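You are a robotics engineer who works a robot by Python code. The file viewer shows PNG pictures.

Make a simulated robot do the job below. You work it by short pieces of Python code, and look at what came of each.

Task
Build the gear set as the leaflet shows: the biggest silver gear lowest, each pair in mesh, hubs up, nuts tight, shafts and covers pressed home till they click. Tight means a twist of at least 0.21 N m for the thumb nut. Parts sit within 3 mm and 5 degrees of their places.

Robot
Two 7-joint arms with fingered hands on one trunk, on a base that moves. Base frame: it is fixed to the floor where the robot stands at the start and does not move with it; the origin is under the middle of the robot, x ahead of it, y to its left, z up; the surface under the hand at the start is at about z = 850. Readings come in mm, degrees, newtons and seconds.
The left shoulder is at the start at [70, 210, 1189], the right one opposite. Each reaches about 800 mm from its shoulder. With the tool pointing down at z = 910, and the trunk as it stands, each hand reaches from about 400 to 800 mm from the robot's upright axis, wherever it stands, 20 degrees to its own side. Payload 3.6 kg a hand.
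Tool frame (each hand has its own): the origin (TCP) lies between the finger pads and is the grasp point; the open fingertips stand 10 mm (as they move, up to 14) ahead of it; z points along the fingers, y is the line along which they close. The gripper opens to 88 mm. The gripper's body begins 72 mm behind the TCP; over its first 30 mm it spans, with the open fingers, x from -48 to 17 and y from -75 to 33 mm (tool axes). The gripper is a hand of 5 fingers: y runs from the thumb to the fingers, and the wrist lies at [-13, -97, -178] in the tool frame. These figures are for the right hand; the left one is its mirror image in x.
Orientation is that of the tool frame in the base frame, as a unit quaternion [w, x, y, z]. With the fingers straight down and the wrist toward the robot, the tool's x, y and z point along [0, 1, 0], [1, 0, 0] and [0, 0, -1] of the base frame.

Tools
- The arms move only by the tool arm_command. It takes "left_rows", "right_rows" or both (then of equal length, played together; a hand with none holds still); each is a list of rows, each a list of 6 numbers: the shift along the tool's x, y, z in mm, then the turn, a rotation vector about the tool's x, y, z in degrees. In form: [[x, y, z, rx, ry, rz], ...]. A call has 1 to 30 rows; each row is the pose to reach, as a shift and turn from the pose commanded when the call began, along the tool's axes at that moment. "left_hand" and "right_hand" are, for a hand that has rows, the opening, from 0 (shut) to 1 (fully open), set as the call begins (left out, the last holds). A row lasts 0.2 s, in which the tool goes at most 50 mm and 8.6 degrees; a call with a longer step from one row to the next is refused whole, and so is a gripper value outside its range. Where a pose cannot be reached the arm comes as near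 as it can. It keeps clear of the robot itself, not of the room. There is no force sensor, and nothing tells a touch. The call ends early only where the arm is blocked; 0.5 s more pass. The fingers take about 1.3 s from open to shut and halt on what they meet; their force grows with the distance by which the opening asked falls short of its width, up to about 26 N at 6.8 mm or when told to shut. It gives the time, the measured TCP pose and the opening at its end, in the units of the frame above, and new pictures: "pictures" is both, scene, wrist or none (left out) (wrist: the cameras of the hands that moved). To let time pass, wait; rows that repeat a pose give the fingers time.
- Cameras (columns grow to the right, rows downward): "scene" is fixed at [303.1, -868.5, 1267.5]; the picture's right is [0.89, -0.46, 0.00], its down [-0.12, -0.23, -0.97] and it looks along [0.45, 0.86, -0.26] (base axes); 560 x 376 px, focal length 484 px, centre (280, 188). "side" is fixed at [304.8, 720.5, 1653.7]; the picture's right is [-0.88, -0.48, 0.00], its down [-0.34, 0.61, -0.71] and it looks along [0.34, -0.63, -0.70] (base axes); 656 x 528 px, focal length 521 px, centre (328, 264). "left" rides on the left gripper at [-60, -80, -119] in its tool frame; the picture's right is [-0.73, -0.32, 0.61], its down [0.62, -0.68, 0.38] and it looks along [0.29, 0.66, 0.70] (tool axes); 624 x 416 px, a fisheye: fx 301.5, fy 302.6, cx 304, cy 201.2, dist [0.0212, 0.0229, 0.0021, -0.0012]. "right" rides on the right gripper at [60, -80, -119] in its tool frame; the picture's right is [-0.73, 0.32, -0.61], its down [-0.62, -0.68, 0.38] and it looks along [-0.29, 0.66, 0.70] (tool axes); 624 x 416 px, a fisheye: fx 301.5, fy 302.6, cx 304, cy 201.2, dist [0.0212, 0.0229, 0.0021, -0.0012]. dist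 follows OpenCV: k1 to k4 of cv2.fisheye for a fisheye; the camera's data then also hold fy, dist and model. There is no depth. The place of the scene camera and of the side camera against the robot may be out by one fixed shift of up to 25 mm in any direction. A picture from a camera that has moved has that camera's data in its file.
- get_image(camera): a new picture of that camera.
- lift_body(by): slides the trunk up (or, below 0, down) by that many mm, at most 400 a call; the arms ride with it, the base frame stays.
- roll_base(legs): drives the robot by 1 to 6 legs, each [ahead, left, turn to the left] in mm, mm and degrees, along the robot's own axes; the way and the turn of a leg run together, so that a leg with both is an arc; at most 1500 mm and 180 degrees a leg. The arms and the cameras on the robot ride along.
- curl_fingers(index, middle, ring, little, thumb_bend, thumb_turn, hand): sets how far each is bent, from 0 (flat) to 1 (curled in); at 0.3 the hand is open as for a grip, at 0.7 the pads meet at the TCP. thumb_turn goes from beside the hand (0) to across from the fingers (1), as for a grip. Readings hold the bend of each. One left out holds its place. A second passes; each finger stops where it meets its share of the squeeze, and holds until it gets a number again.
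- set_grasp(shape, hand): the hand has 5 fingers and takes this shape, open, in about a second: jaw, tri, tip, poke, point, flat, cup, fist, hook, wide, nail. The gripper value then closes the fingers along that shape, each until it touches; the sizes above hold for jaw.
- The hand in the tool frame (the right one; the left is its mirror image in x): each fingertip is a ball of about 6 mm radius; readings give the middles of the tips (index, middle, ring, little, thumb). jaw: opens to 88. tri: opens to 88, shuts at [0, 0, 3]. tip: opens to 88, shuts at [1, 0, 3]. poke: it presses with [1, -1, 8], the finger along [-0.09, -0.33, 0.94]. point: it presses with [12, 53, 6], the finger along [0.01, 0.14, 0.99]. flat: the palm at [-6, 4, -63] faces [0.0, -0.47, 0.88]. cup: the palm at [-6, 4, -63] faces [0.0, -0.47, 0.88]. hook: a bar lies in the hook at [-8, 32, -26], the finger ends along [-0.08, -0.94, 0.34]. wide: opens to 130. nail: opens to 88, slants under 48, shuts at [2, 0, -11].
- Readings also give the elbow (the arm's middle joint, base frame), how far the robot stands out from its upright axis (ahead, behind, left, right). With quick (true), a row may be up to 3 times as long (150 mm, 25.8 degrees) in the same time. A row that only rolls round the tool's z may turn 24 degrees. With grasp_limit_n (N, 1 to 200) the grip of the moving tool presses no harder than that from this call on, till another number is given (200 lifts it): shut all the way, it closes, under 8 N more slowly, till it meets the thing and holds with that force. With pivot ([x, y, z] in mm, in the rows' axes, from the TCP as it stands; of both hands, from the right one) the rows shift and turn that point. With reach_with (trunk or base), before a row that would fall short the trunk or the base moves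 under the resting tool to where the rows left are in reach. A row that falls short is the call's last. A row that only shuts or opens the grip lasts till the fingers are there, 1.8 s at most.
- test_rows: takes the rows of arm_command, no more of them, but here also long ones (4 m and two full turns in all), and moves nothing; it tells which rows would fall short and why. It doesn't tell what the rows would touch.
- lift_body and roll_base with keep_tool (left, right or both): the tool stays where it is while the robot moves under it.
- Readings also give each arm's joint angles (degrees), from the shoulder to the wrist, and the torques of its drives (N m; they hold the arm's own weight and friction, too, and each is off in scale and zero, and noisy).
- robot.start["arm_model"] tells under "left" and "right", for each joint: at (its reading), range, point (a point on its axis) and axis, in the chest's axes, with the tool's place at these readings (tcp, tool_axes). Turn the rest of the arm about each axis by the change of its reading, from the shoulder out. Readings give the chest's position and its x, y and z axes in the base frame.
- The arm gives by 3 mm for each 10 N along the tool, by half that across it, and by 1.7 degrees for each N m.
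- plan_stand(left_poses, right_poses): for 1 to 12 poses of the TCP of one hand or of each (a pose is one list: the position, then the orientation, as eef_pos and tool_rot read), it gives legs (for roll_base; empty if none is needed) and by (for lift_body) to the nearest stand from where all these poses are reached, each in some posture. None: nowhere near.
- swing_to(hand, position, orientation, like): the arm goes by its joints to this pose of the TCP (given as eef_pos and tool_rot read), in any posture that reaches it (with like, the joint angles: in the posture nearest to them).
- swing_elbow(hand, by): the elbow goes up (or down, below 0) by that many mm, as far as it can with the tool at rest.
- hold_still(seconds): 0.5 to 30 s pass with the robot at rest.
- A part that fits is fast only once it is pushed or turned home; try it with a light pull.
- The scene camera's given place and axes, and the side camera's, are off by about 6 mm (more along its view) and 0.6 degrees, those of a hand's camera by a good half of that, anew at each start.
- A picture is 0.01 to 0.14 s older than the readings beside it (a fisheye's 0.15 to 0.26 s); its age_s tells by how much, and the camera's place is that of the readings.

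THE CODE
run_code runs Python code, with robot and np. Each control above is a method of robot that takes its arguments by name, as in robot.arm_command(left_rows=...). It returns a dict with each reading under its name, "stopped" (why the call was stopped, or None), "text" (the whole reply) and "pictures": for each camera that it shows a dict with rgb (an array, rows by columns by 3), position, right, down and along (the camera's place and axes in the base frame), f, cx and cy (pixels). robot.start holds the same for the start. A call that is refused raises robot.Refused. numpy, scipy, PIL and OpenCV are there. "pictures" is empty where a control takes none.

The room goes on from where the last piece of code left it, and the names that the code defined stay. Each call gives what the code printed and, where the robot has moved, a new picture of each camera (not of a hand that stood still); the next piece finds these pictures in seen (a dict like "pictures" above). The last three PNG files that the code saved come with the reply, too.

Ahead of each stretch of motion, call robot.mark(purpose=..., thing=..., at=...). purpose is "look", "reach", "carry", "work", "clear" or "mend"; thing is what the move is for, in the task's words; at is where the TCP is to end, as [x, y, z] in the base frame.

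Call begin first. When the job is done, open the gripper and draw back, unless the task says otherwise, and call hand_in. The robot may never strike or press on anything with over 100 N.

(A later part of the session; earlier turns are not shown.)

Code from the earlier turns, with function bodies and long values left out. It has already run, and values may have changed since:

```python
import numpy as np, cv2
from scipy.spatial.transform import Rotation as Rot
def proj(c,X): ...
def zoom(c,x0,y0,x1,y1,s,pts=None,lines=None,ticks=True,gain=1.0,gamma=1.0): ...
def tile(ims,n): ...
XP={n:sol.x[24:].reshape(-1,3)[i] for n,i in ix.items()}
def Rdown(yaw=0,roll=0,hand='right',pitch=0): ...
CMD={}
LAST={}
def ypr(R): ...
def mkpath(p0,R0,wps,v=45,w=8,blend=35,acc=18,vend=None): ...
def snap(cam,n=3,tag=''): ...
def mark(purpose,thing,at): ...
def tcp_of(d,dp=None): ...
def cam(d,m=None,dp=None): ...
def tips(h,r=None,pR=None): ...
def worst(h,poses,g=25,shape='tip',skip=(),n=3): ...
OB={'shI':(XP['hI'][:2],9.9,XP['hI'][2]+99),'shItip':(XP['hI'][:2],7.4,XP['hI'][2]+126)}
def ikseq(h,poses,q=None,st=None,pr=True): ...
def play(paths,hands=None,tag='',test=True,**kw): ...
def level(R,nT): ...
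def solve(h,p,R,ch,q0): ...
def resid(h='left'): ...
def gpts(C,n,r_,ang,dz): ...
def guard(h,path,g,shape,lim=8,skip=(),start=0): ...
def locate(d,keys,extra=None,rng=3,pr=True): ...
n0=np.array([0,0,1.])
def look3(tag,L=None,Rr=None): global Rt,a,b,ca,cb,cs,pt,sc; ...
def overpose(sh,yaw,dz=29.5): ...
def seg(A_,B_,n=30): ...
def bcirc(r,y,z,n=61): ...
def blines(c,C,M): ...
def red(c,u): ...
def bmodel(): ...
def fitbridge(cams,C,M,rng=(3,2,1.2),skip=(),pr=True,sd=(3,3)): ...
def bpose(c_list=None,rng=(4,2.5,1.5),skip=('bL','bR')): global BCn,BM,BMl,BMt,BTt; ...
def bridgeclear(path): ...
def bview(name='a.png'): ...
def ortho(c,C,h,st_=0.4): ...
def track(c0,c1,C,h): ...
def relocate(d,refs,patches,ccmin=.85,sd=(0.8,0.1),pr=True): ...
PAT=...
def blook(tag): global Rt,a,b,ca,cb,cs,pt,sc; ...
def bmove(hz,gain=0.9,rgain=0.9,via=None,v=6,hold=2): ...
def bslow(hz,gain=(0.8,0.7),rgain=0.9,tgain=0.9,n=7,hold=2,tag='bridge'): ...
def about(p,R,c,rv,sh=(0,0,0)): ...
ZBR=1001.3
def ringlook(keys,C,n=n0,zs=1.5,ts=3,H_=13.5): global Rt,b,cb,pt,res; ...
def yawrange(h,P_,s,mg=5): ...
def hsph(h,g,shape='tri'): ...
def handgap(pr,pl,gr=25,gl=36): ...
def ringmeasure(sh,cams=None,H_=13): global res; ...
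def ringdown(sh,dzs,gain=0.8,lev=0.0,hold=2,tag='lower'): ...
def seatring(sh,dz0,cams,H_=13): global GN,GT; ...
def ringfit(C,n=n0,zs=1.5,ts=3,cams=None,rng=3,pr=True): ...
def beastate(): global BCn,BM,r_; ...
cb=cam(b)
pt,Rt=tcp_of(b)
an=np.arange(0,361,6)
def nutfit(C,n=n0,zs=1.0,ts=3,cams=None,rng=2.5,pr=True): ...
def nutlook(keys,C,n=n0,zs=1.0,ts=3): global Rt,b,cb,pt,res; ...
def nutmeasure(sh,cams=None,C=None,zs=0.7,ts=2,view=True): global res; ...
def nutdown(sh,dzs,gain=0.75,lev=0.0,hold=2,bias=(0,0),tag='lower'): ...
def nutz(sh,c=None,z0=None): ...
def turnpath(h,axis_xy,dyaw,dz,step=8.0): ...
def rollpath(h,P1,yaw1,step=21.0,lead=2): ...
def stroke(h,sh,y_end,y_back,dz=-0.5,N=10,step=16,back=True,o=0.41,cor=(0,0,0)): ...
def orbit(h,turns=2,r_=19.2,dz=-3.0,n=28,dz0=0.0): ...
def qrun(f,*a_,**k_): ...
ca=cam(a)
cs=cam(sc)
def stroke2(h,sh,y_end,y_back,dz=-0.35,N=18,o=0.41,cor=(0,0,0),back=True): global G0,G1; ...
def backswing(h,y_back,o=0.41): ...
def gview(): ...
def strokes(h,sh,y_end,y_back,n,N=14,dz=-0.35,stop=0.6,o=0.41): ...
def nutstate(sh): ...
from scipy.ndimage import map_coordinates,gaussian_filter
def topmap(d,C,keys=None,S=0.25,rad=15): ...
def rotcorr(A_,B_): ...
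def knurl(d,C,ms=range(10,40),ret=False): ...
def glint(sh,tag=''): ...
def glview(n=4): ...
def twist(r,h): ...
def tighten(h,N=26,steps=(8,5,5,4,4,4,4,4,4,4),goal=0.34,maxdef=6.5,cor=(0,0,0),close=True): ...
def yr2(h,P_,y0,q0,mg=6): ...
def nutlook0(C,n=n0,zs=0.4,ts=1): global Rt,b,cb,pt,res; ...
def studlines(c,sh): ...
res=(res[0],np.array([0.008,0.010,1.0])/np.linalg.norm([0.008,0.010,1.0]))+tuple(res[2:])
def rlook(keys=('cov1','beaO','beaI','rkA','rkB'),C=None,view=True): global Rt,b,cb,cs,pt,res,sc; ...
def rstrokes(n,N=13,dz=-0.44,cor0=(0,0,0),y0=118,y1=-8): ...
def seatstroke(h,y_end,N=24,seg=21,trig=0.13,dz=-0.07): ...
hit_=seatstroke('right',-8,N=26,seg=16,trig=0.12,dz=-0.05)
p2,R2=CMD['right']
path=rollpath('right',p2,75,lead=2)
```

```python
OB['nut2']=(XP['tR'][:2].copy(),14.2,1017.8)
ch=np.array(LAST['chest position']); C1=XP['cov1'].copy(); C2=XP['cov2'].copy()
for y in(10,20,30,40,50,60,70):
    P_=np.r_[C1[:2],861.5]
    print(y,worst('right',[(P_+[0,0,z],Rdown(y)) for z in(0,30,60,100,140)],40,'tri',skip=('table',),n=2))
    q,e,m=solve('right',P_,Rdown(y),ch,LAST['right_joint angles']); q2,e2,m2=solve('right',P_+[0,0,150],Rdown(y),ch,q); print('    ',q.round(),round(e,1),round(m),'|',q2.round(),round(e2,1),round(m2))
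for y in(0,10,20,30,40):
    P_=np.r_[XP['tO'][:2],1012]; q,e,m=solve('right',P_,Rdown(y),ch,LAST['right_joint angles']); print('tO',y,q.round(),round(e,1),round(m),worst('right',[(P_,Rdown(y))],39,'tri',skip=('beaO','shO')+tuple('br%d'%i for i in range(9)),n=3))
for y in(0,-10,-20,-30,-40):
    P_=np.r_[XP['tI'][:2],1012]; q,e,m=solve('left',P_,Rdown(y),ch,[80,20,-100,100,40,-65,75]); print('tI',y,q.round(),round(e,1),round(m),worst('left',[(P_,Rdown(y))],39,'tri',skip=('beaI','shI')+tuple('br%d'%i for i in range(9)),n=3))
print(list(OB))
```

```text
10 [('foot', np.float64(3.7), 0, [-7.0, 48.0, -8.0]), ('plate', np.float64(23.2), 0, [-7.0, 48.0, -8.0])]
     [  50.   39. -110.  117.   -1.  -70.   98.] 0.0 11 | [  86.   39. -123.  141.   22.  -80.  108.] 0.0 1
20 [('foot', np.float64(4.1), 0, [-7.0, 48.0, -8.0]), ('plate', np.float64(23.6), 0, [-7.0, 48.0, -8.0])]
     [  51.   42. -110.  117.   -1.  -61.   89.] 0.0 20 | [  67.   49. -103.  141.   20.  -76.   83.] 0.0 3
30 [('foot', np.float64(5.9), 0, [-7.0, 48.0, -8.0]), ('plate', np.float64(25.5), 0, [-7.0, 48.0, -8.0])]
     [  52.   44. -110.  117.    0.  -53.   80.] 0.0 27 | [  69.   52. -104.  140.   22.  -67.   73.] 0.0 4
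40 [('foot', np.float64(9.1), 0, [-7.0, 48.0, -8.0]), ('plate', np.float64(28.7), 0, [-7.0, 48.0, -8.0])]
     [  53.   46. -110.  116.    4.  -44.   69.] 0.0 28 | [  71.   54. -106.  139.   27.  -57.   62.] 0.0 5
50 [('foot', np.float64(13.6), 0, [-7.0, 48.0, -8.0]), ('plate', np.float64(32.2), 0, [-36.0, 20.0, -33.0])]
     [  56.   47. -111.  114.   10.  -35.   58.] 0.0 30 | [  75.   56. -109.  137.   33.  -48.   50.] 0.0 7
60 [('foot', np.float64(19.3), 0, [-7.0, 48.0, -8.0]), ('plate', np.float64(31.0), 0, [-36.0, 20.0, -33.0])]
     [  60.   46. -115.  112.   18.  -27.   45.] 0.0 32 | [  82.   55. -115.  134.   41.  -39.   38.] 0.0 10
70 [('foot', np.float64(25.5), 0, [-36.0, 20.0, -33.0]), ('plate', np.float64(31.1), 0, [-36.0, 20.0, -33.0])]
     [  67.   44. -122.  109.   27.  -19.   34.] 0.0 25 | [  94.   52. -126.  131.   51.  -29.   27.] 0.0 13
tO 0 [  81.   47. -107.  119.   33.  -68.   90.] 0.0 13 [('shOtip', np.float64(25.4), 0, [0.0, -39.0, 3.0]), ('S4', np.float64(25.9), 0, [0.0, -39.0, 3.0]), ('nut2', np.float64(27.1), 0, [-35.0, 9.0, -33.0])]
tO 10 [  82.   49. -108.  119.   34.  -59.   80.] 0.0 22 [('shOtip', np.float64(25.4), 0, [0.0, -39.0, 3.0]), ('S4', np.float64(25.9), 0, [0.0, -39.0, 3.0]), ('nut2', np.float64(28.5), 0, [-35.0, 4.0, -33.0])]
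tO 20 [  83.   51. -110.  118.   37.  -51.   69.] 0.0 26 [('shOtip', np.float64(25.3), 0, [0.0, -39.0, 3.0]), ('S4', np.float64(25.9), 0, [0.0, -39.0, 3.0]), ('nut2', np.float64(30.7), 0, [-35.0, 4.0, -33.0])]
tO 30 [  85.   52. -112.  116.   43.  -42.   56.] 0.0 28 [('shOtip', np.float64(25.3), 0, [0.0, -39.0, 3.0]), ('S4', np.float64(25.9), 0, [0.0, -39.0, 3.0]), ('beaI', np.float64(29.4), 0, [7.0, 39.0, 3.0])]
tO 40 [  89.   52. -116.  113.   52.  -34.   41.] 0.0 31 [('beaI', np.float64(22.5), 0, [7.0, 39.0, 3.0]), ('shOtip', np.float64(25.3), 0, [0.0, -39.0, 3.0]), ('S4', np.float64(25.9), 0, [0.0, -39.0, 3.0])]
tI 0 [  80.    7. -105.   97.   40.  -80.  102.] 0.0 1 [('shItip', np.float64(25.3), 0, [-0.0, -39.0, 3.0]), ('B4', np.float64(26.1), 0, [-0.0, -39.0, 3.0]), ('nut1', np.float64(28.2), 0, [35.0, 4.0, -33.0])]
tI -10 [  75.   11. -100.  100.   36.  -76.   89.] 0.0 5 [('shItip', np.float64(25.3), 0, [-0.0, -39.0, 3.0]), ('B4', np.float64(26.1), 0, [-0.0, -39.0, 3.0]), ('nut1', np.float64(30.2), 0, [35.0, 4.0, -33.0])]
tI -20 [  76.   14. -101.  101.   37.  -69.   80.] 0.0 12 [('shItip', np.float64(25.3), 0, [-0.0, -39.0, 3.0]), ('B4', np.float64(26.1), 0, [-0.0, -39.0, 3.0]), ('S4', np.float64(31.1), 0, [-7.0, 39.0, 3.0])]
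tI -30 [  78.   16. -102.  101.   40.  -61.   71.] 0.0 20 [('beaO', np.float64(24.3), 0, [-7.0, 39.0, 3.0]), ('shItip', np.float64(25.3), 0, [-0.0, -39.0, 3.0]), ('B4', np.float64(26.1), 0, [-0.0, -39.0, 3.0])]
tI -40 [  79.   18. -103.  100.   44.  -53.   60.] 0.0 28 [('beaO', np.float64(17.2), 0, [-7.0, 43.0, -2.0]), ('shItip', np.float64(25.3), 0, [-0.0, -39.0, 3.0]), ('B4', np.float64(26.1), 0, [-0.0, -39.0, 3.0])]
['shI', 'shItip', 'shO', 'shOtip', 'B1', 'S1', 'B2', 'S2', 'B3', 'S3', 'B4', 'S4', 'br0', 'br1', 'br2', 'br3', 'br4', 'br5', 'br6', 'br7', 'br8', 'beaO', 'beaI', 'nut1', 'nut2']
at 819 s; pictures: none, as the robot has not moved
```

```python
from scipy.optimize import least_squares as LSQ
def blueness(c):
    A_=np.array(c['rgb'],float); return (A_[...,2]-A_[...,0])/(A_[...,2]+A_[...,0]+25)
def silpts(c,C,n,r_=26.0,h_=14.0,ch_=0.5,N=90):
    """outline points of the cover: (3-D point, part) on the far top rim and the near bottom rim"""
    a_=np.arange(N)*360/N; top=gpts(C,n,r_-ch_*0.3,a_,-ch_*0.3); bot=gpts(C,n,r_,a_,-h_); rad=(bot-(C-h_*n))/r_
    v=np.array(c['position'])-C; near=((np.array(c['position'])-(top+bot)/2)*rad).sum(1)/np.linalg.norm(v)
    return np.where((near>0)[:,None],bot,top),np.abs(near)>0.04,near>0,a_
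def covfit(cams,C,n=n0,zs=1.0,ts=2.0,rng=4,r_=26.0,pr=True,it=4):
    C0=np.array(C,float); nn0=np.array(n,float); x=np.zeros(5+len(cams)); global COVE
    def pose_(x): 
        m=nn0+np.r_[np.radians(x[3:5]),0]; return C0+x[:3],m/np.linalg.norm(m)
    Bs=[blueness(c) for c in cams]
    for k in range(it):
        C,n=pose_(x); obs=[]; R_=rng if k<2 else 1.8
        for c,B_ in zip(cams,Bs):
            P_,ok,isb,a_=silpts(c,C,n,r_); u=proj(c,P_)
            P2=np.where(isb[:,None],gpts(C,n,r_,a_+1,-14),gpts(C,n,r_-0.15,a_+1,-0.15)); t=proj(c,P2)-u; t/=np.linalg.norm(t,axis=1)[:,None]
            nv=np.stack([t[:,1],-t[:,0]],1); nv*=np.sign(((u-proj(c,C-7*n))*nv).sum(1))[:,None]
            s=np.arange(-R_-2,R_+2.01,0.25); U=u[:,None]+s[None,:,None]*nv[:,None]
            pf=map_coordinates(B_,[U[...,1],U[...,0]],order=1,mode='nearest'); g=-gaussian_filter(np.gradient(pf,axis=1),(0,2))*4
            g[:,:8]=0; g[:,-8:]=0; j=g.argmax(1); jj=np.clip(j,1,len(s)-2); I=np.arange(len(j))
            den=g[I,jj-1]-2*g[I,jj]+g[I,jj+1]; off=s[jj]+0.25*np.where(den<0,0.5*(g[I,jj-1]-g[I,jj+1])/np.where(den<0,den,-1),0)
            Hh,Ww=B_.shape; ok&=(g.max(1)>0.06)&(np.abs(off)<R_-0.2)&(u[:,0]>3)&(u[:,0]<Ww-4)&(u[:,1]>3)&(u[:,1]<Hh-4)&(pf[I,np.clip(jj-8,0,None)]>0.22)
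            obs.append((u+off[:,None]*nv,nv,ok,isb,a_))
        def fun(x):
            C,n=pose_(x); out=[]
            for i,(c,(q,nv,ok,isb,a_)) in enumerate(zip(cams,obs)):
                P_=np.where(isb[:,None],gpts(C,n,r_,a_,-14),gpts(C,n,r_-0.15,a_,-0.15)); out.append((((q-proj(c,P_))*nv).sum(1)-x[5+i])[ok]/0.3)
            return np.r_[np.concatenate(out),x[2]/zs*2,x[3:5]/ts*2,x[5:]/0.25]
        x=LSQ(fun,x,loss='cauchy').x
    C,n=pose_(x); f=fun(x); COVE=obs
    if pr: print('cover',C.round(2),'tilt',np.degrees(n[:2]).round(2),'pts',[int(o[2].sum()) for o in obs],'inl',int((np.abs(f)<1.5).sum()),'bias',x[5:].round(2))
    return C,n
def covview(cams,C,n,extra=lambda c:[],name='a.png',px=620):
    ims=[]
    for c in cams:
        u=proj(c,C-7*n); h=int(1.45*np.ptp(proj(c,gpts(C,n0,26,an,0)),axis=0).max()/2)+3
        ims.append(zoom(c,int(u[0])-h,int(u[1])-h,int(u[0])+h,int(u[1])+h,px/2/h,lines=[proj(c,gpts(C,n,26,an,dz)) for dz in(0,-14)]+extra(c),gamma=.8))
    tile(ims,len(ims)).save(name)
bl=snap('left',4,'cov'); locate(bl,['cov1','rkA','rkB']); cl=cam(bl); ptl,Rtl=tcp_of(bl)
resl=covfit([cl],C2,zs=0.3,ts=0.3); print('in tool',(Rtl.T@(resl[0]-ptl)).round(2))
covview([cl],*resl,px=900)
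```

```text
locate left ['rkA'] dp [ 0.01  0.05 -0.04  0.01  0.01  0.01] max res px 0.03 tcp [541.28 128.71 895.24] [-2.508e+01 -1.000e-02 -9.000e-02]
cover [541.27 131.55 864.48] tilt [0. 0.] pts [71] inl 69 bias [-0.04]
in tool [ 2.61 -1.23 30.76]
at 819 s; pictures: a.png
```

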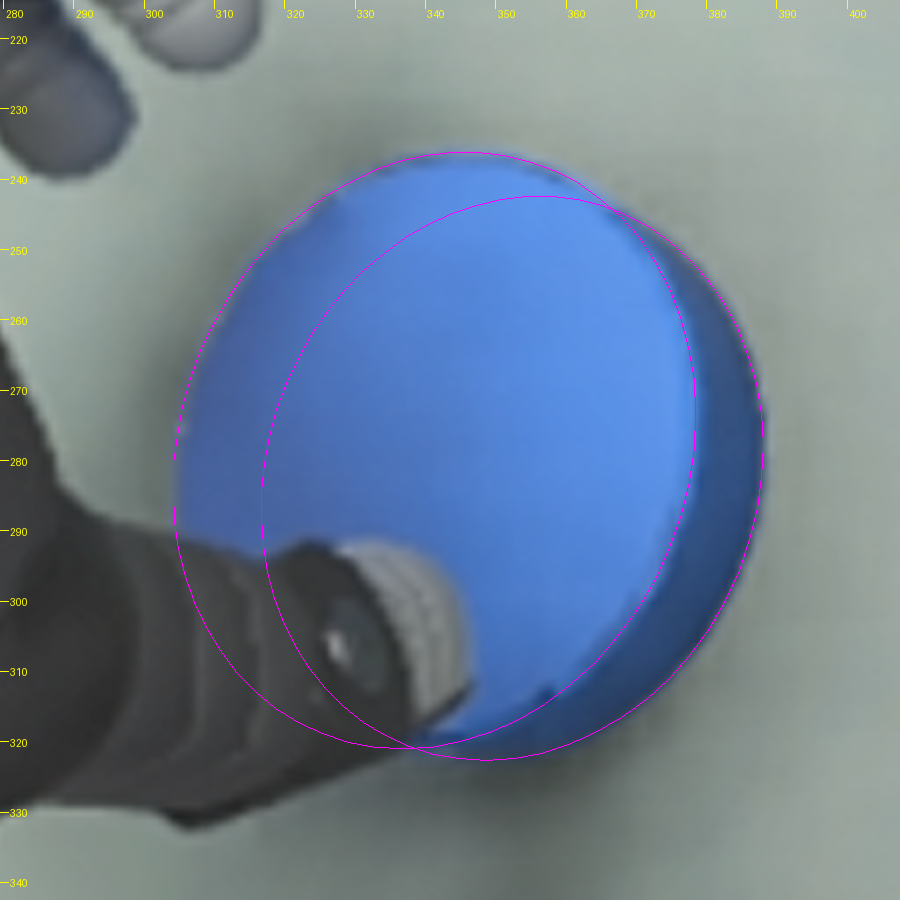

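```python
mark('clear','thumb nut on the right stud',[646,-262,1050])
pr0,Rr0=CMD['right']; pl0,Rl0=CMD['left']
play({'right':[(pr0,Rr0)]*2,'left':[(pl0,Rl0)]*2},{'right':0.76,'left':0.76},'open')
pr=mkpath(pr0,Rr0,[(pr0+[0,0,36],Rr0),(np.r_[560,-225,1040],Rdown(45)),(np.r_[520,-160,960],Rdown(52)),(np.r_[C1[:2],925],Rdown(52)),(np.r_[C1[:2],892],Rdown(52))],v=36,w=7,blend=22)
dl=Rtl@(Rtl.T@(resl[0]-ptl)-np.array([0.8,0,-2.4])); dl[:2]*=0.85; print(dl)
pl=[(pl0,Rl0)]*(len(pr)-6)+[(pl0+np.r_[dl[:2]*min(1,2.5*s),dl[2]*s],Rl0) for s in(0.1,0.3,0.55,0.78,0.93,1)]
guard('right',pr,40,'tri',lim=5); print(len(pr),handgap(pr,pl,40,40)); _=ikseq('right',pr[1::2])
mark('reach','blue covers',[*C1[:2],862])
play({'right':pr+[pr[-1]]*2,'left':pl+[pl[-1]]*2},None,'to covers')
def covlook(h,C,keys,zs=0.3,ts=0.3,n=n0):
    d=snap(h,4,'cov'); locate(d,keys); c=cam(d); p_,R_=tcp_of(d); r_=covfit([c],C,n,zs=zs,ts=ts)
    T=tips(h,pR=(p_,R_)); print(h,'in tool',(R_.T@(r_[0]-p_)).round(2),'tips (r,under top)',[(round(float(np.hypot(*t[:2])),1),round(float(-t@r_[1]),1)) for t in (T-r_[0])[[0,1,4]]],'gap',LAST[h+'_finger_gap'])
    return c,p_,R_,r_
cl,ptl,Rtl,resl=covlook('left',resl[0],['rkA','rkB']); cr,ptr,Rtr,resr=covlook('right',C1,['cov2'])
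covview([cl],*resl); covview([cr],*resr,name='b.png')
```

```text
right t=821.1 pos [ 644.6 -262.2 1015.2] ypr [25.58  0.28  0.23] gap 65.9 | meas-cmd [-2.1 -0.9  1.2] rot [ 0.23 -0.28  0.08]
   q [88.1, 62.5, -114.4, 116.4, 46.3, -38.1, 50.5] tq [10.24, 0.67, 5.59, 0.88, -0.17, 0.36, 0.02] stopped None
left t=821.1 pos [541.4 128.8 893.4] ypr [-25.07  -0.04  -0.16] gap 66.6 | meas-cmd [ 1.3 -2.6 -1.6] rot [-0.16  0.04 -0.07]
   q [43.5, 62.1, -92.0, 121.2, 9.7, -44.5, 65.5] tq [6.44, 3.84, 4.59, 3.66, -0.32, 0.12, 0.04] stopped None
   meas-true [-111.5  -18.8   46.1]
   meas-true [ -80.5 -132.1  146.5]
[ -0.29738069   1.79369289 -33.16439707]
clear [('nut2', np.float64(21.5), 0, [0.0, -40.0, 3.0]), ('br1', np.float64(21.8), 0, [7.0, 40.0, 3.0]), ('br0', np.float64(22.2), 0, [7.0, 40.0, 3.0]), ('br2', np.float64(25.7), 0, [7.0, 40.0, 3.0])]
10 195.1
    [ 632. -255. 1048.] [  93.   65. -114.  121.   54.  -40.   44.] err 0.0 margin 23.0 elbow [ 380. -527. 1325.] wrist [ 553. -313. 1226.]
    [ 570. -229. 1040.] [  93.   69. -118.  130.   53.  -37.   34.] err 0.0 margin 14.0 elbow [ 363. -536. 1322.] wrist [ 508. -304. 1218.]
    [ 538. -190.  996.] [  82.   63. -116.  131.   38.  -37.   42.] err 0.0 margin 13.0 elbow [ 388. -520. 1294.] wrist [ 484. -271. 1174.]
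    [ 515. -149.  942.] [  69.   54. -113.  127.   24.  -39.   50.] err 0.0 margin 17.0 elbow [ 412. -492. 1246.] wrist [ 465. -234. 1120.]
    [ 511. -139.  892.] [  61.   49. -112.  120.   15.  -37.   54.] err 0.0 margin 24.0 elbow [ 413. -475. 1211.] wrist [ 461. -223. 1070.]
right t=823.7 pos [ 509.3 -135.7  892.1] ypr [5.193e+01 2.500e-01 3.000e-02] gap 65.9 | meas-cmd [-1.4  3.4  0.1] rot [ 0.03 -0.25 -0.07]
   q [61.1, 48.9, -112.8, 120.4, 13.9, -37.6, 55.0] tq [8.25, 2.05, 4.34, 2.75, -0.23, 0.42, 0.05] stopped None
left t=823.7 pos [540.8 132.7 862.4] ypr [-25.07  -0.04  -0.16] gap 66.6 | meas-cmd [ 1.  -0.5  0.6] rot [-0.16  0.04 -0.07]
   q [41.1, 59.7, -93.3, 115.5, 5.1, -40.9, 68.5] tq [6.37, 3.39, 4.37, 3.44, -0.3, 0.09, 0.02] stopped None
   meas-true [-198.8  -68.8   45. ]
   meas-true [ -79.1 -131.6  148.5]
no landmarks: readings only
cover [540.92 131.47 864.49] tilt [0. 0.] pts [57] inl 46 bias [0.08]
left in tool [-1.2   0.75 -2.61] tips (r,under top) [(38.6, 5.9), (38.9, 5.6), (40.0, 6.3)] gap 66.6
no landmarks: readings only
cover [ 509.37 -139.45  864.47] tilt [-0.  0.] pts [83] inl 74 bias [-0.48]
right in tool [-1.41 -2.44 28.41] tips (r,under top) [(41.9, -25.3), (42.7, -25.5), (37.4, -26.4)] gap 65.9
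at 824 s; pictures: scene, right, left, side, a.png, b.png
```

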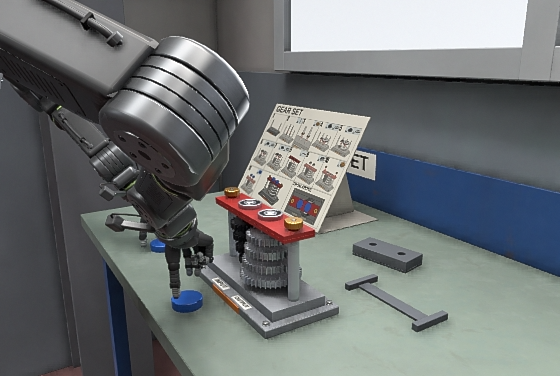

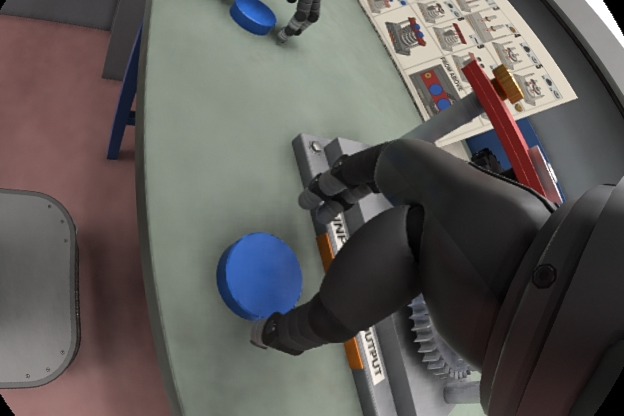

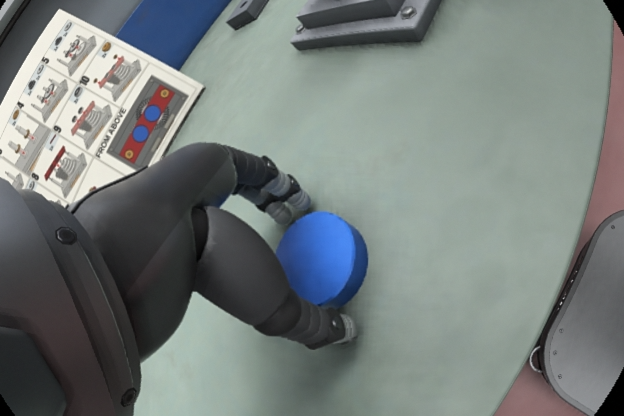

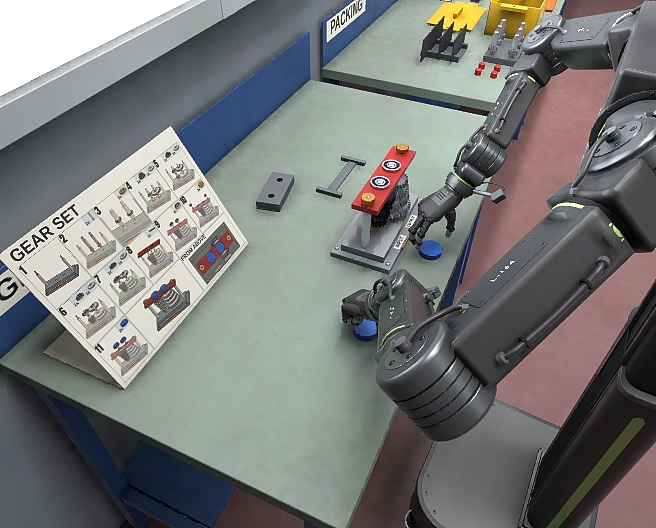

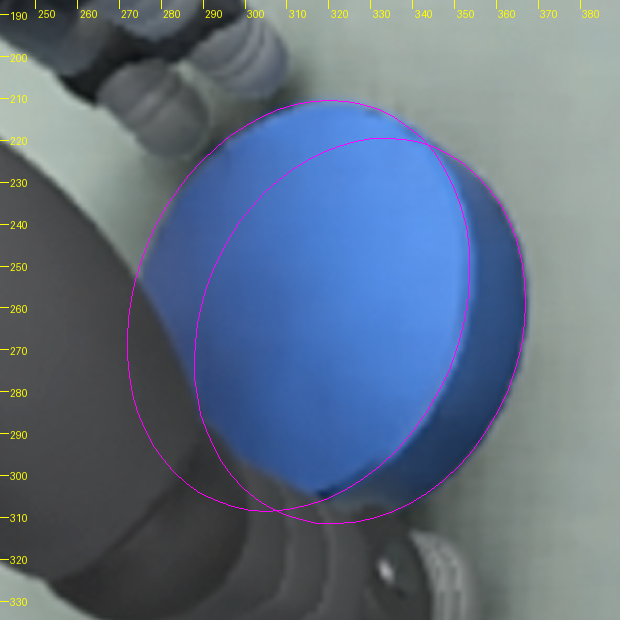

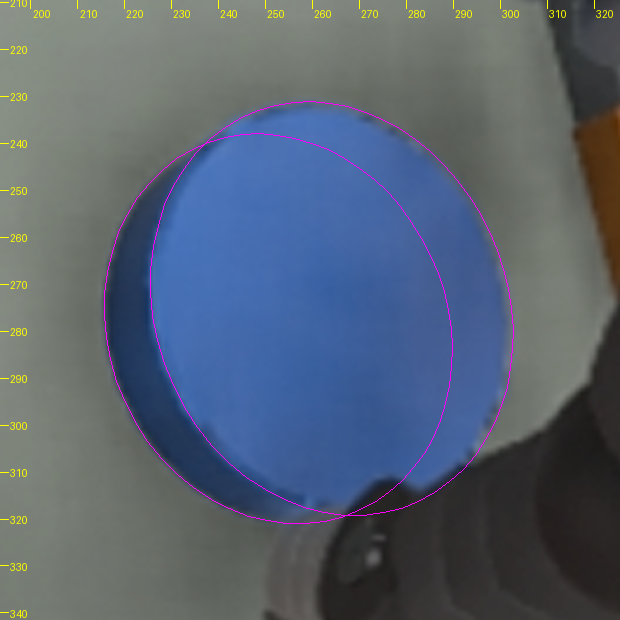

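```python
pr0,Rr0=CMD['right']; pl0,Rl0=CMD['left']
dr=Rtr@(Rtr.T@(resr[0]-ptr)-np.array([-0.8,-0.3,-2.4])); dr[:2]*=0.6; dl=Rtl@np.array([-1.2,0.2,0]); print(dr,dl)
S_=(0.1,0.3,0.55,0.78,0.93,1)
pr=[(pr0+np.r_[dr[:2]*min(1,2.5*s),dr[2]*s],Rr0) for s in S_]; pl=[(pl0+dl*s,Rl0) for s in S_]
guard('right',pr,40,'tri',lim=5,skip=('table',))
play({'right':pr+[pr[-1]],'left':pl+[pl[-1]]},None,'down')
cl,ptl,Rtl,resl=covlook('left',resl[0],['rkA','rkB']); cr,ptr,Rtr,resr=covlook('right',resr[0],['cov2'])
eL=Rtl.T@(resl[0]-ptl)-np.array([0.6,0.3,-2.6]); eR=Rtr.T@(resr[0]-ptr)-np.array([-0.8,-0.3,-2.6]); print(eL,eR)
if max(np.abs(eL).max(),np.abs(eR).max())<2.6:
    pr0,Rr0=CMD['right']; pl0,Rl0=CMD['left']
    play({'right':[(pr0+0.7*Rtr@eR,Rr0)]*4,'left':[(pl0+0.7*Rtl@eL,Rl0)]*4},{'right':0.0,'left':0.0},'close',grasp_limit_n=9)
    cl,ptl,Rtl,resl=covlook('left',resl[0],['rkA','rkB'],ts=1); cr,ptr,Rtr,resr=covlook('right',resr[0],['cov2'],ts=1)
covview([cl],*resl); covview([cr],*resr,name='b.png')
```

```text
[ -0.42555833  -1.23376932 -30.81702305] [-0.32671288 -1.17185694  0.00316397]
clear [('foot', np.float64(15.1), 5, [-7.0, 48.0, -8.0]), ('plate', np.float64(32.3), 5, [-36.0, 20.0, -33.0]), ('S1', np.float64(40.9), 5, [-36.0, 24.0, -57.0]), ('B4', np.float64(40.9), 0, [-36.0, 25.0, -66.0])]
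right t=825.4 pos [ 509.8 -139.9  862.5] ypr [5.193e+01 2.500e-01 3.000e-02] gap 65.9 | meas-cmd [-0.4  0.4  1.3] rot [ 0.03 -0.25 -0.07]
   q [57.3, 46.9, -113.0, 114.3, 9.3, -34.0, 57.2] tq [8.57, 2.47, 4.24, 2.8, -0.21, 0.31, 0.04] stopped None
left t=825.4 pos [540.2 130.7 862.4] ypr [-25.07  -0.04  -0.16] gap 66.6 | meas-cmd [ 0.7 -1.3  0.6] rot [-0.16  0.04 -0.07]
   q [41.0, 59.3, -93.3, 115.2, 4.9, -41.0, 68.7] tq [6.67, 4.01, 4.49, 3.75, -0.31, 0.09, 0.05] stopped None
   meas-true [-197.3  -72.2   46.3]
   meas-true [ -79.4 -132.4  148.5]
no landmarks: readings only
cover [540.77 131.46 864.52] tilt [-0.  0.] pts [57] inl 45 bias [0.37]
left in tool [ 0.76  0.22 -2.2 ] tips (r,under top) [(39.5, 5.5), (39.1, 5.2), (39.4, 5.9)] gap 66.6
no landmarks: readings only
cover [ 510.95 -139.51  864.49] tilt [0. 0.] pts [63] inl 51 bias [0.04]
right in tool [-0.25  0.7  -2.23] tips (r,under top) [(38.6, 5.4), (39.8, 5.1), (40.5, 4.2)] gap 65.9
[ 0.16214812 -0.07891145  0.39700215] [0.55298742 1.00104091 0.37305122]
right t=827.5 pos [ 509.5 -139.4  862.7] ypr [51.93  0.33 -0.11] gap 44.7 | meas-cmd [-0.9  0.1  1.8] rot [-0.11 -0.33 -0.07]
   q [57.2, 46.9, -112.9, 114.4, 9.3, -34.2, 57.2] tq [8.74, 3.03, 4.16, 3.15, -0.17, 0.32, 0.01] stopped None
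left t=827.5 pos [539.3 130.7 863.5] ypr [-25.07  -0.04  -0.16] gap 44.1 | meas-cmd [-0.2 -1.5  1.9] rot [-0.16  0.04 -0.07]
   q [40.7, 59.4, -93.2, 115.3, 4.5, -41.0, 68.8] tq [6.37, 3.8, 4.44, 3.77, -0.31, 0.07, 0.04] stopped None
   meas-true [-198.1  -72.3   46.7]
   meas-true [ -80.3 -132.5  149.9]
no landmarks: readings only
cover [541.4  131.25 864.52] tilt [0. 0.] pts [53] inl 55 bias [-0.05]
left in tool [ 1.07  1.86 -1.94] tips (r,under top) [(27.1, 5.0), (26.5, 4.9), (32.5, 4.2)] gap 44.1
no landmarks: readings only
cover [ 510.93 -139.95  864.53] tilt [0. 0.] pts [56] inl 51 bias [0.15]
right in tool [-1.    0.2  -2.04] tips (r,under top) [(29.7, 5.6), (29.2, 5.0), (29.3, 5.0)] gap 44.7
at 827 s; pictures: scene, right, left, side, a.png, b.png
```

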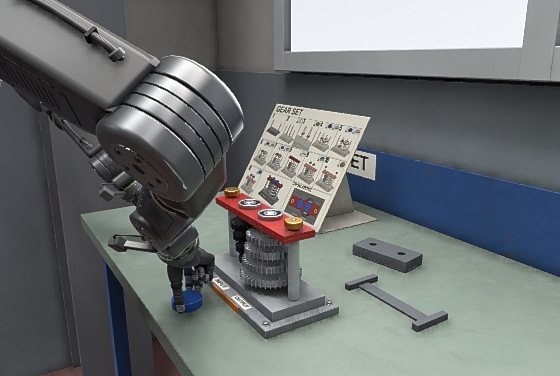

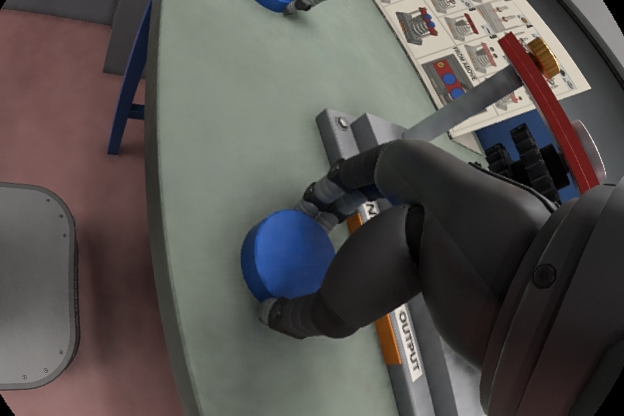

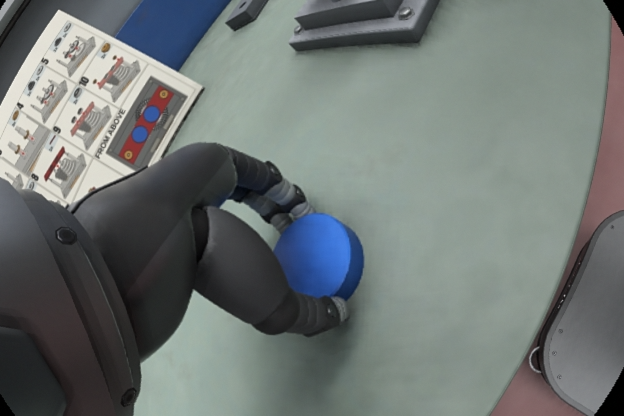

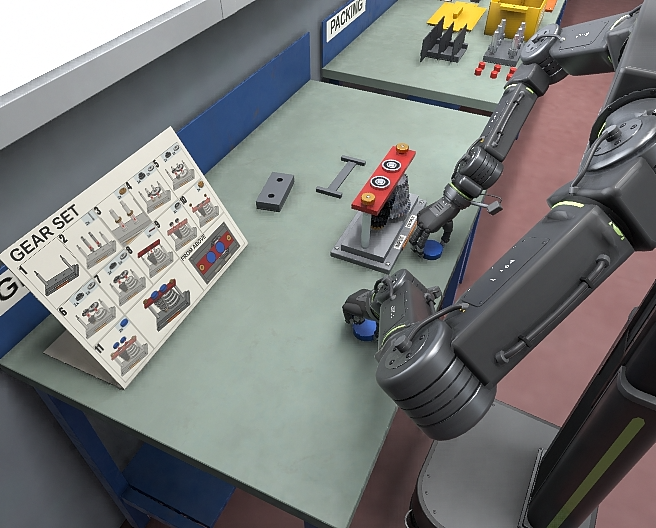

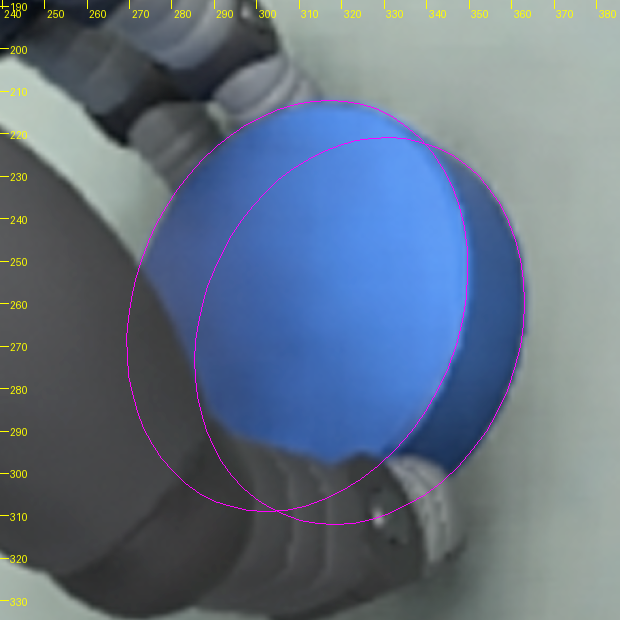

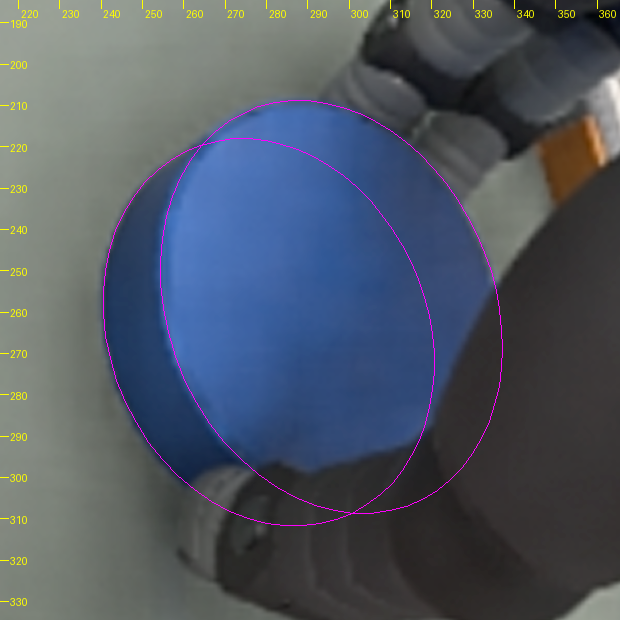

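```python
for k in('cov1','cov2'): XP.pop(k,None); PAT.pop(k,None)
GTs={'left':Rtl.T@(resl[0]-ptl),'right':Rtr.T@(resr[0]-ptr)}; GNs={'left':Rtl.T@n0,'right':Rtr.T@n0}
HH='left'; GT,GN=GTs['left'],GNs['left']
PT,RT=overpose('I',-25,dz=20); print(PT,ypr(RT))
pl0,Rl0=CMD['left']; pr0,Rr0=CMD['right']
pl=[(pl0+[0,0,4],Rl0),(pl0+[0,0,12],Rl0)]+mkpath(pl0+[0,0,12],Rl0,[(pl0+[5,-5,80],Rl0),(np.r_[585,60,1050],RT),(np.r_[625,-70,1062],RT),(PT+[0,0,24],RT),(PT,RT)],v=36,w=7,blend=22)
PW=np.array([655,-290,1058.])
pr=[(pr0+[0,0,4],Rr0),(pr0+[0,0,12],Rr0)]+mkpath(pr0+[0,0,12],Rr0,[(pr0+[2,-8,75],Rr0),(np.r_[555,-245,1045],Rdown(50)),(PW,Rdown(48))],v=36,w=7,blend=25)
n_=max(len(pl),len(pr)); pl+=[pl[-1]]*(n_-len(pl)); pr+=[pr[-1]]*(n_-len(pr))
guard('left',pl,30,'tri',lim=6,start=2); guard('right',pr,30,'tri',lim=6,start=2); hg=handgap(pr,pl,30,30); print(n_,hg); assert hg>30
def discclear(path,GT_):
    m=(1e9,None)
    for i in range(len(path)-1):
        for s in(0,.33,.66):
            P_=path[i][0]*(1-s)+path[i+1][0]*s; c_=P_+path[i][1]@GT_
            for k,(xy,r_,zt) in OB.items():
                d=max(np.linalg.norm(c_[:2]-np.array(xy))-r_-26,c_[2]-14-zt)
                if d<m[0]: m=(round(float(d),1),k,i)
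    return m
print(discclear(pl,GTs['left']),discclear(pr,GTs['right']))
_=ikseq('left',pl[3::3]); _=ikseq('right',pr[3::3])
assert discclear(pr,GTs['right'])[0]>12
mark('carry','blue cover for the INPUT bearing',PT)
play({'left':pl+[pl[-1]]*2,'right':pr+[pr[-1]]*2},None,'carry covers')
def covmeasure(sh,L,Rr,zs=1.5,ts=2,C=None,n=None):
    global res
    look3('cov',L=L,Rr=Rr)
    res=covfit([cb,ca],pt+Rt@GT if C is None else C,Rt@GN if n is None else n,zs=zs,ts=ts)
    top=res[0]-XP['t'+sh]; print('top',top.round(2),'bottom',(top-14*res[1]).round(2),'over bridge',round(res[0][2]-14-ZBR,2),'in tool',(Rt.T@(res[0]-pt)).round(2),'resid',resid(HH).round(1))
    B_=XP['bea'+sh]
    covview([cb,ca,cs],*res,extra=lambda c:[proj(c,gpts(B_,n0,20.7,an,0)),proj(c,gpts(np.r_[B_[:2],ZBR],n0,20.7,an,0))])
covmeasure('I',['beaO','rkA','rkB'],['beaO','rkA','rkB'])
```

```text
[ 636.02276462 -123.29845144 1029.62866114] [-25.          -0.05132841  -0.15064779]
clear [('beaI', np.float64(12.8), 12, [7.0, 30.0, 3.0]), ('br6', np.float64(18.8), 12, [-0.0, -30.0, 3.0]), ('br5', np.float64(19.3), 12, [7.0, 30.0, 3.0]), ('br4', np.float64(19.4), 12, [-7.0, 30.0, 3.0])]
clear [('nut2', np.float64(25.5), 8, [-7.0, 30.0, 3.0]), ('table', np.float64(26.9), 0, [0.0, -30.0, 3.0]), ('studR', np.float64(27.9), 8, [-7.0, 30.0, 3.0]), ('foot', np.float64(32.4), 0, [-7.0, 30.0, 3.0])]
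15 95.9
(12.4, 'shItip', 13) (19.9, 'nut2', 9)
    [543. 128. 925.] [ 48.  63. -92. 125.  15. -47.  63.] err 0.0 margin 19.0 elbow [ 346.  423. 1221.] wrist [ 461.  181. 1103.]
    [ 571.   83. 1013.] [ 60.  58. -88. 131.  31. -61.  60.] err 0.0 margin 13.0 elbow [ 388.  406. 1238.] wrist [ 489.  136. 1191.]
    [ 602.    4. 1055.] [ 67.  41. -85. 125.  38. -72.  62.] err 0.0 margin 9.0 elbow [ 456.  342. 1235.] wrist [ 520.   57. 1233.]
    [ 630.  -96. 1058.] [ 69.  21. -85. 109.  38. -76.  65.] err 0.0 margin 5.0 elbow [ 503.  246. 1226.] wrist [ 548.  -43. 1236.]
    [ 512. -146.  921.] [  67.   52. -115.  124.   19.  -37.   53.] err 0.0 margin 20.0 elbow [ 414. -484. 1237.] wrist [ 462. -230. 1099.]
    [ 536. -201.  996.] [  84.   65. -119.  130.   41.  -34.   37.] err 0.0 margin 14.0 elbow [ 378. -525. 1301.] wrist [ 484. -284. 1173.]
    [ 581. -257. 1048.] [  93.   72. -116.  125.   73.  -34.    8.] err 0.0 margin 19.0 elbow [ 344. -543. 1326.] wrist [ 528. -339. 1226.]
    [ 655. -290. 1058.] [  92.   67. -111.  107.   92.  -36.  -11.] err 0.0 margin 36.0 elbow [ 372. -530. 1327.] wrist [ 599. -370. 1236.]
left t=831.9 pos [ 637.5 -123.9 1029.1] ypr [-25.07   0.06  -0.1 ] gap 43.8 | meas-cmd [ 1.5 -0.6 -0.5] rot [ 0.05 -0.11 -0.07]
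   q [75.3, 16.4, -96.1, 103.7, 38.3, -69.3, 72.7] tq [12.75, -1.13, 6.58, 2.11, -0.41, 0.14, -0.02] stopped None
right t=831.9 pos [ 652.5 -290.6 1059.8] ypr [4.795e+01 2.500e-01 2.000e-02] gap 44.8 | meas-cmd [-2.5 -0.6  1.8] rot [ 0.02 -0.25 -0.05]
   q [99.7, 66.5, -118.7, 109.4, 92.8, -33.1, -9.7] tq [10.08, -1.22, 6.11, 0.07, 0.06, 0.56, 0.04] stopped None
   meas-true [ -83.8 -122.8  165.2]
   meas-true [-94.9 -18.5  46.7]
locate right ['beaO', 'rkA'] dp [-0.5   0.04 -0.05 -0.03 -0.   -0.04] max res px 0.16 tcp [ 653.   -291.25 1059.63] [ 4.793e+01  2.500e-01 -3.000e-02]
locate left ['beaO', 'rkB'] dp [-0.85 -0.45 -0.34  0.03  0.06  0.01] max res px 0.14 tcp [ 636.25 -124.92 1029.43] [-25.05  -0.07  -0.09]
cover [ 637.7  -124.81 1031.96] tilt [0.29 0.13] pts [45, 82] inl 97 bias [0.11 0.07]
top [-0.47 -1.7  20.4 ] bottom [-0.54 -1.73  6.4 ] over bridge 16.66 in tool [ 0.7   1.26 -2.54] resid [ 1.5 -0.6 -0.5]
at 832 s; pictures: scene, right, left, side, a.png
```

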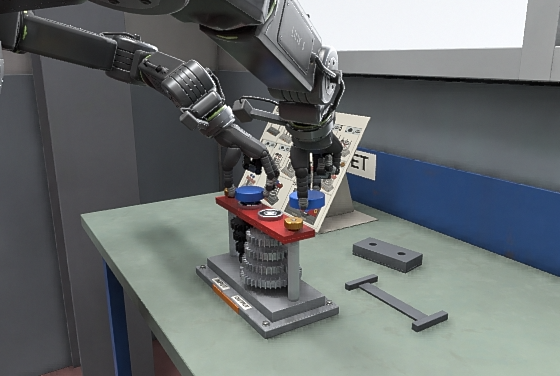

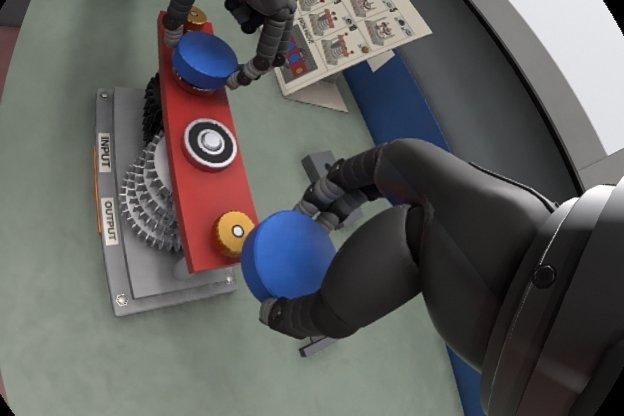

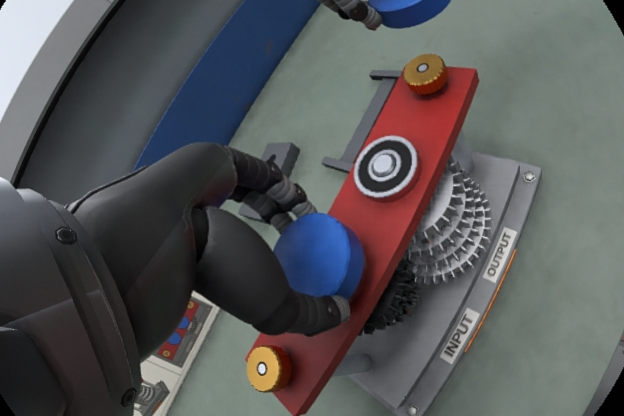

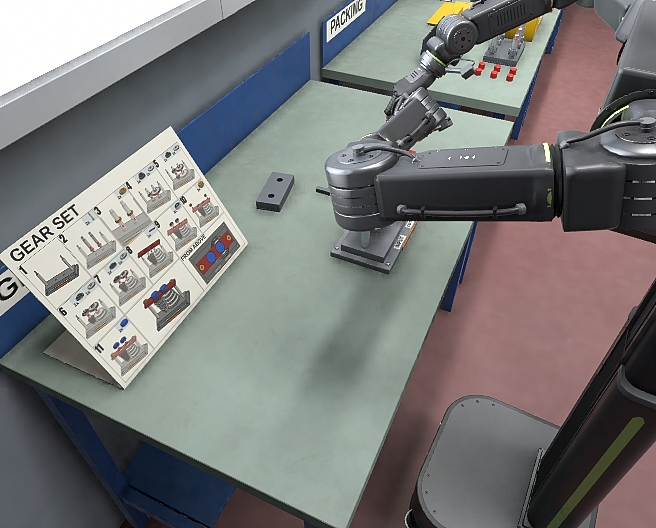

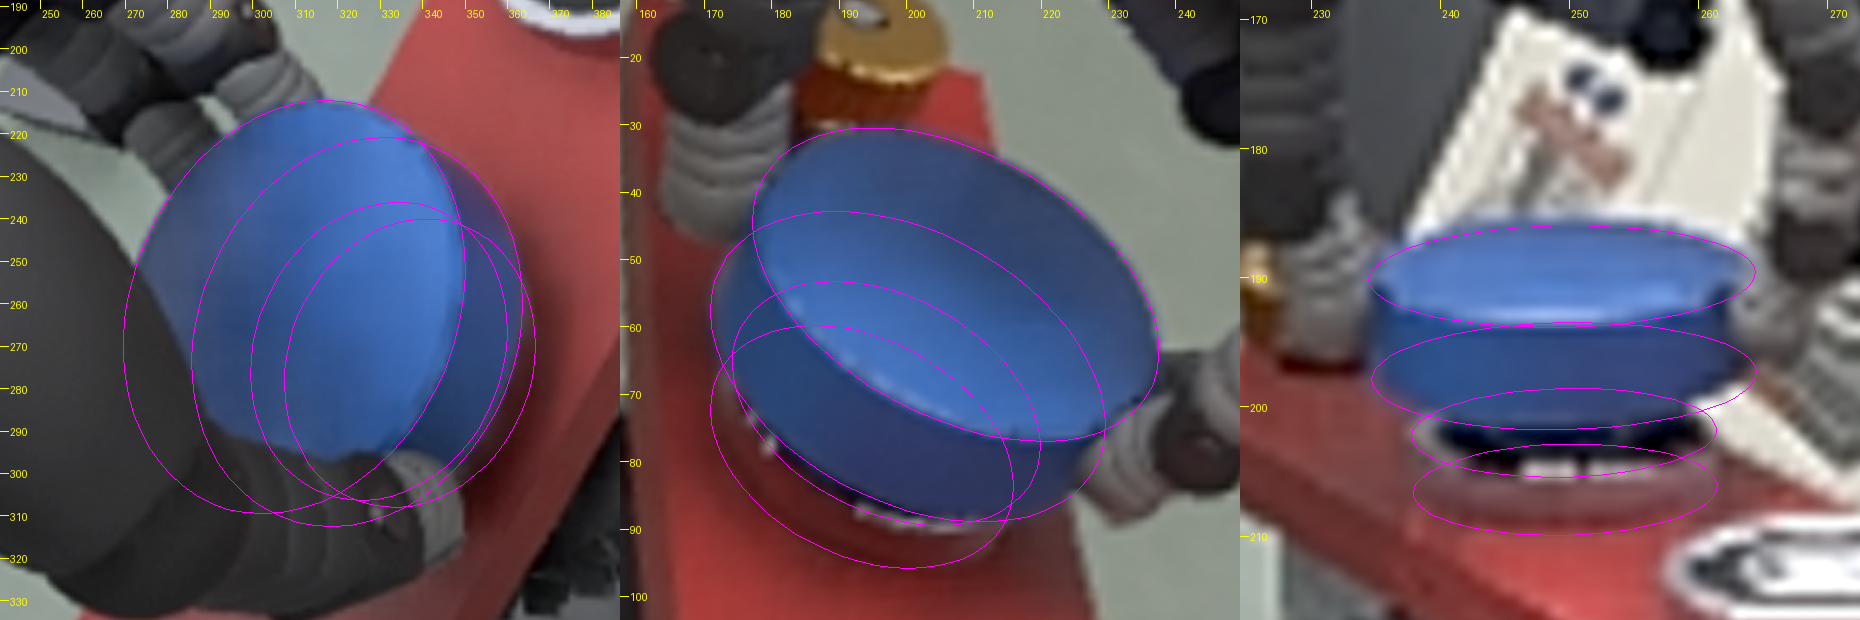

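```python
def covdown(sh,hs,gain=0.8,lev=0.0,hold=2,bias=(0,0),tag='lower'):
    """hs: heights of the cover's lower rim over the bridge"""
    p0,R0=CMD[HH]; bot=res[0]-14*res[1]; e=bot[:2]-XP['bea'+sh][:2]-np.array(bias)
    rv=Rot.from_matrix(level(np.eye(3),res[1])).as_rotvec()*lev; path=[]
    for i,h_ in enumerate(hs):
        s=min(1,(i+1)/2); path.append(about(p0,R0,p0+(bot-pt),np.degrees(rv)*s,np.r_[-e*gain*s,ZBR+h_-bot[2]]))
    return play({HH:path+[path[-1]]*hold},None,tag)
GT=Rt.T@(res[0]-pt); GN=Rt.T@res[1]
covdown('I',[14.5,12,10.3,9.6])
covmeasure('I',['beaO','rkA','rkB'],['beaO','rkA','rkB'])
```

```text
left t=833.1 pos [ 638.1 -122.4 1021.8] ypr [-25.07   0.06  -0.1 ] gap 44.1 | meas-cmd [ 1.7 -0.3 -0.8] rot [ 0.05 -0.11 -0.07]
   q [74.6, 16.6, -96.5, 103.5, 37.5, -68.9, 72.9] tq [11.94, -2.05, 6.38, 1.95, -0.47, 0.08, 0.04] stopped None
   meas-true [ -83.2 -122.8  164.9]
locate right ['beaO', 'rkA'] dp [-0.6   0.28  0.1  -0.02  0.01 -0.06] max res px 0.24 tcp [ 652.9  -290.91 1059.78] [ 4.791e+01  2.400e-01 -2.000e-02]
locate left ['beaO', 'rkB'] dp [-0.14  0.1  -0.08  0.03  0.01  0.05] max res px 0.12 tcp [ 636.82 -122.8  1022.9 ] [-2.503e+01 -1.000e-02 -6.000e-02]
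cover [ 637.53 -122.44 1026.63] tilt [ 0.65 -0.27] pts [44, 84] inl 100 bias [0.41 0.11]
top [-0.63  0.68 15.07] bottom [-0.79  0.74  1.07] over bridge 11.33 in tool [ 0.63  0.49 -3.74] resid [ 1.7 -0.3 -0.8]
at 833 s; pictures: scene, left, side, a.png
```

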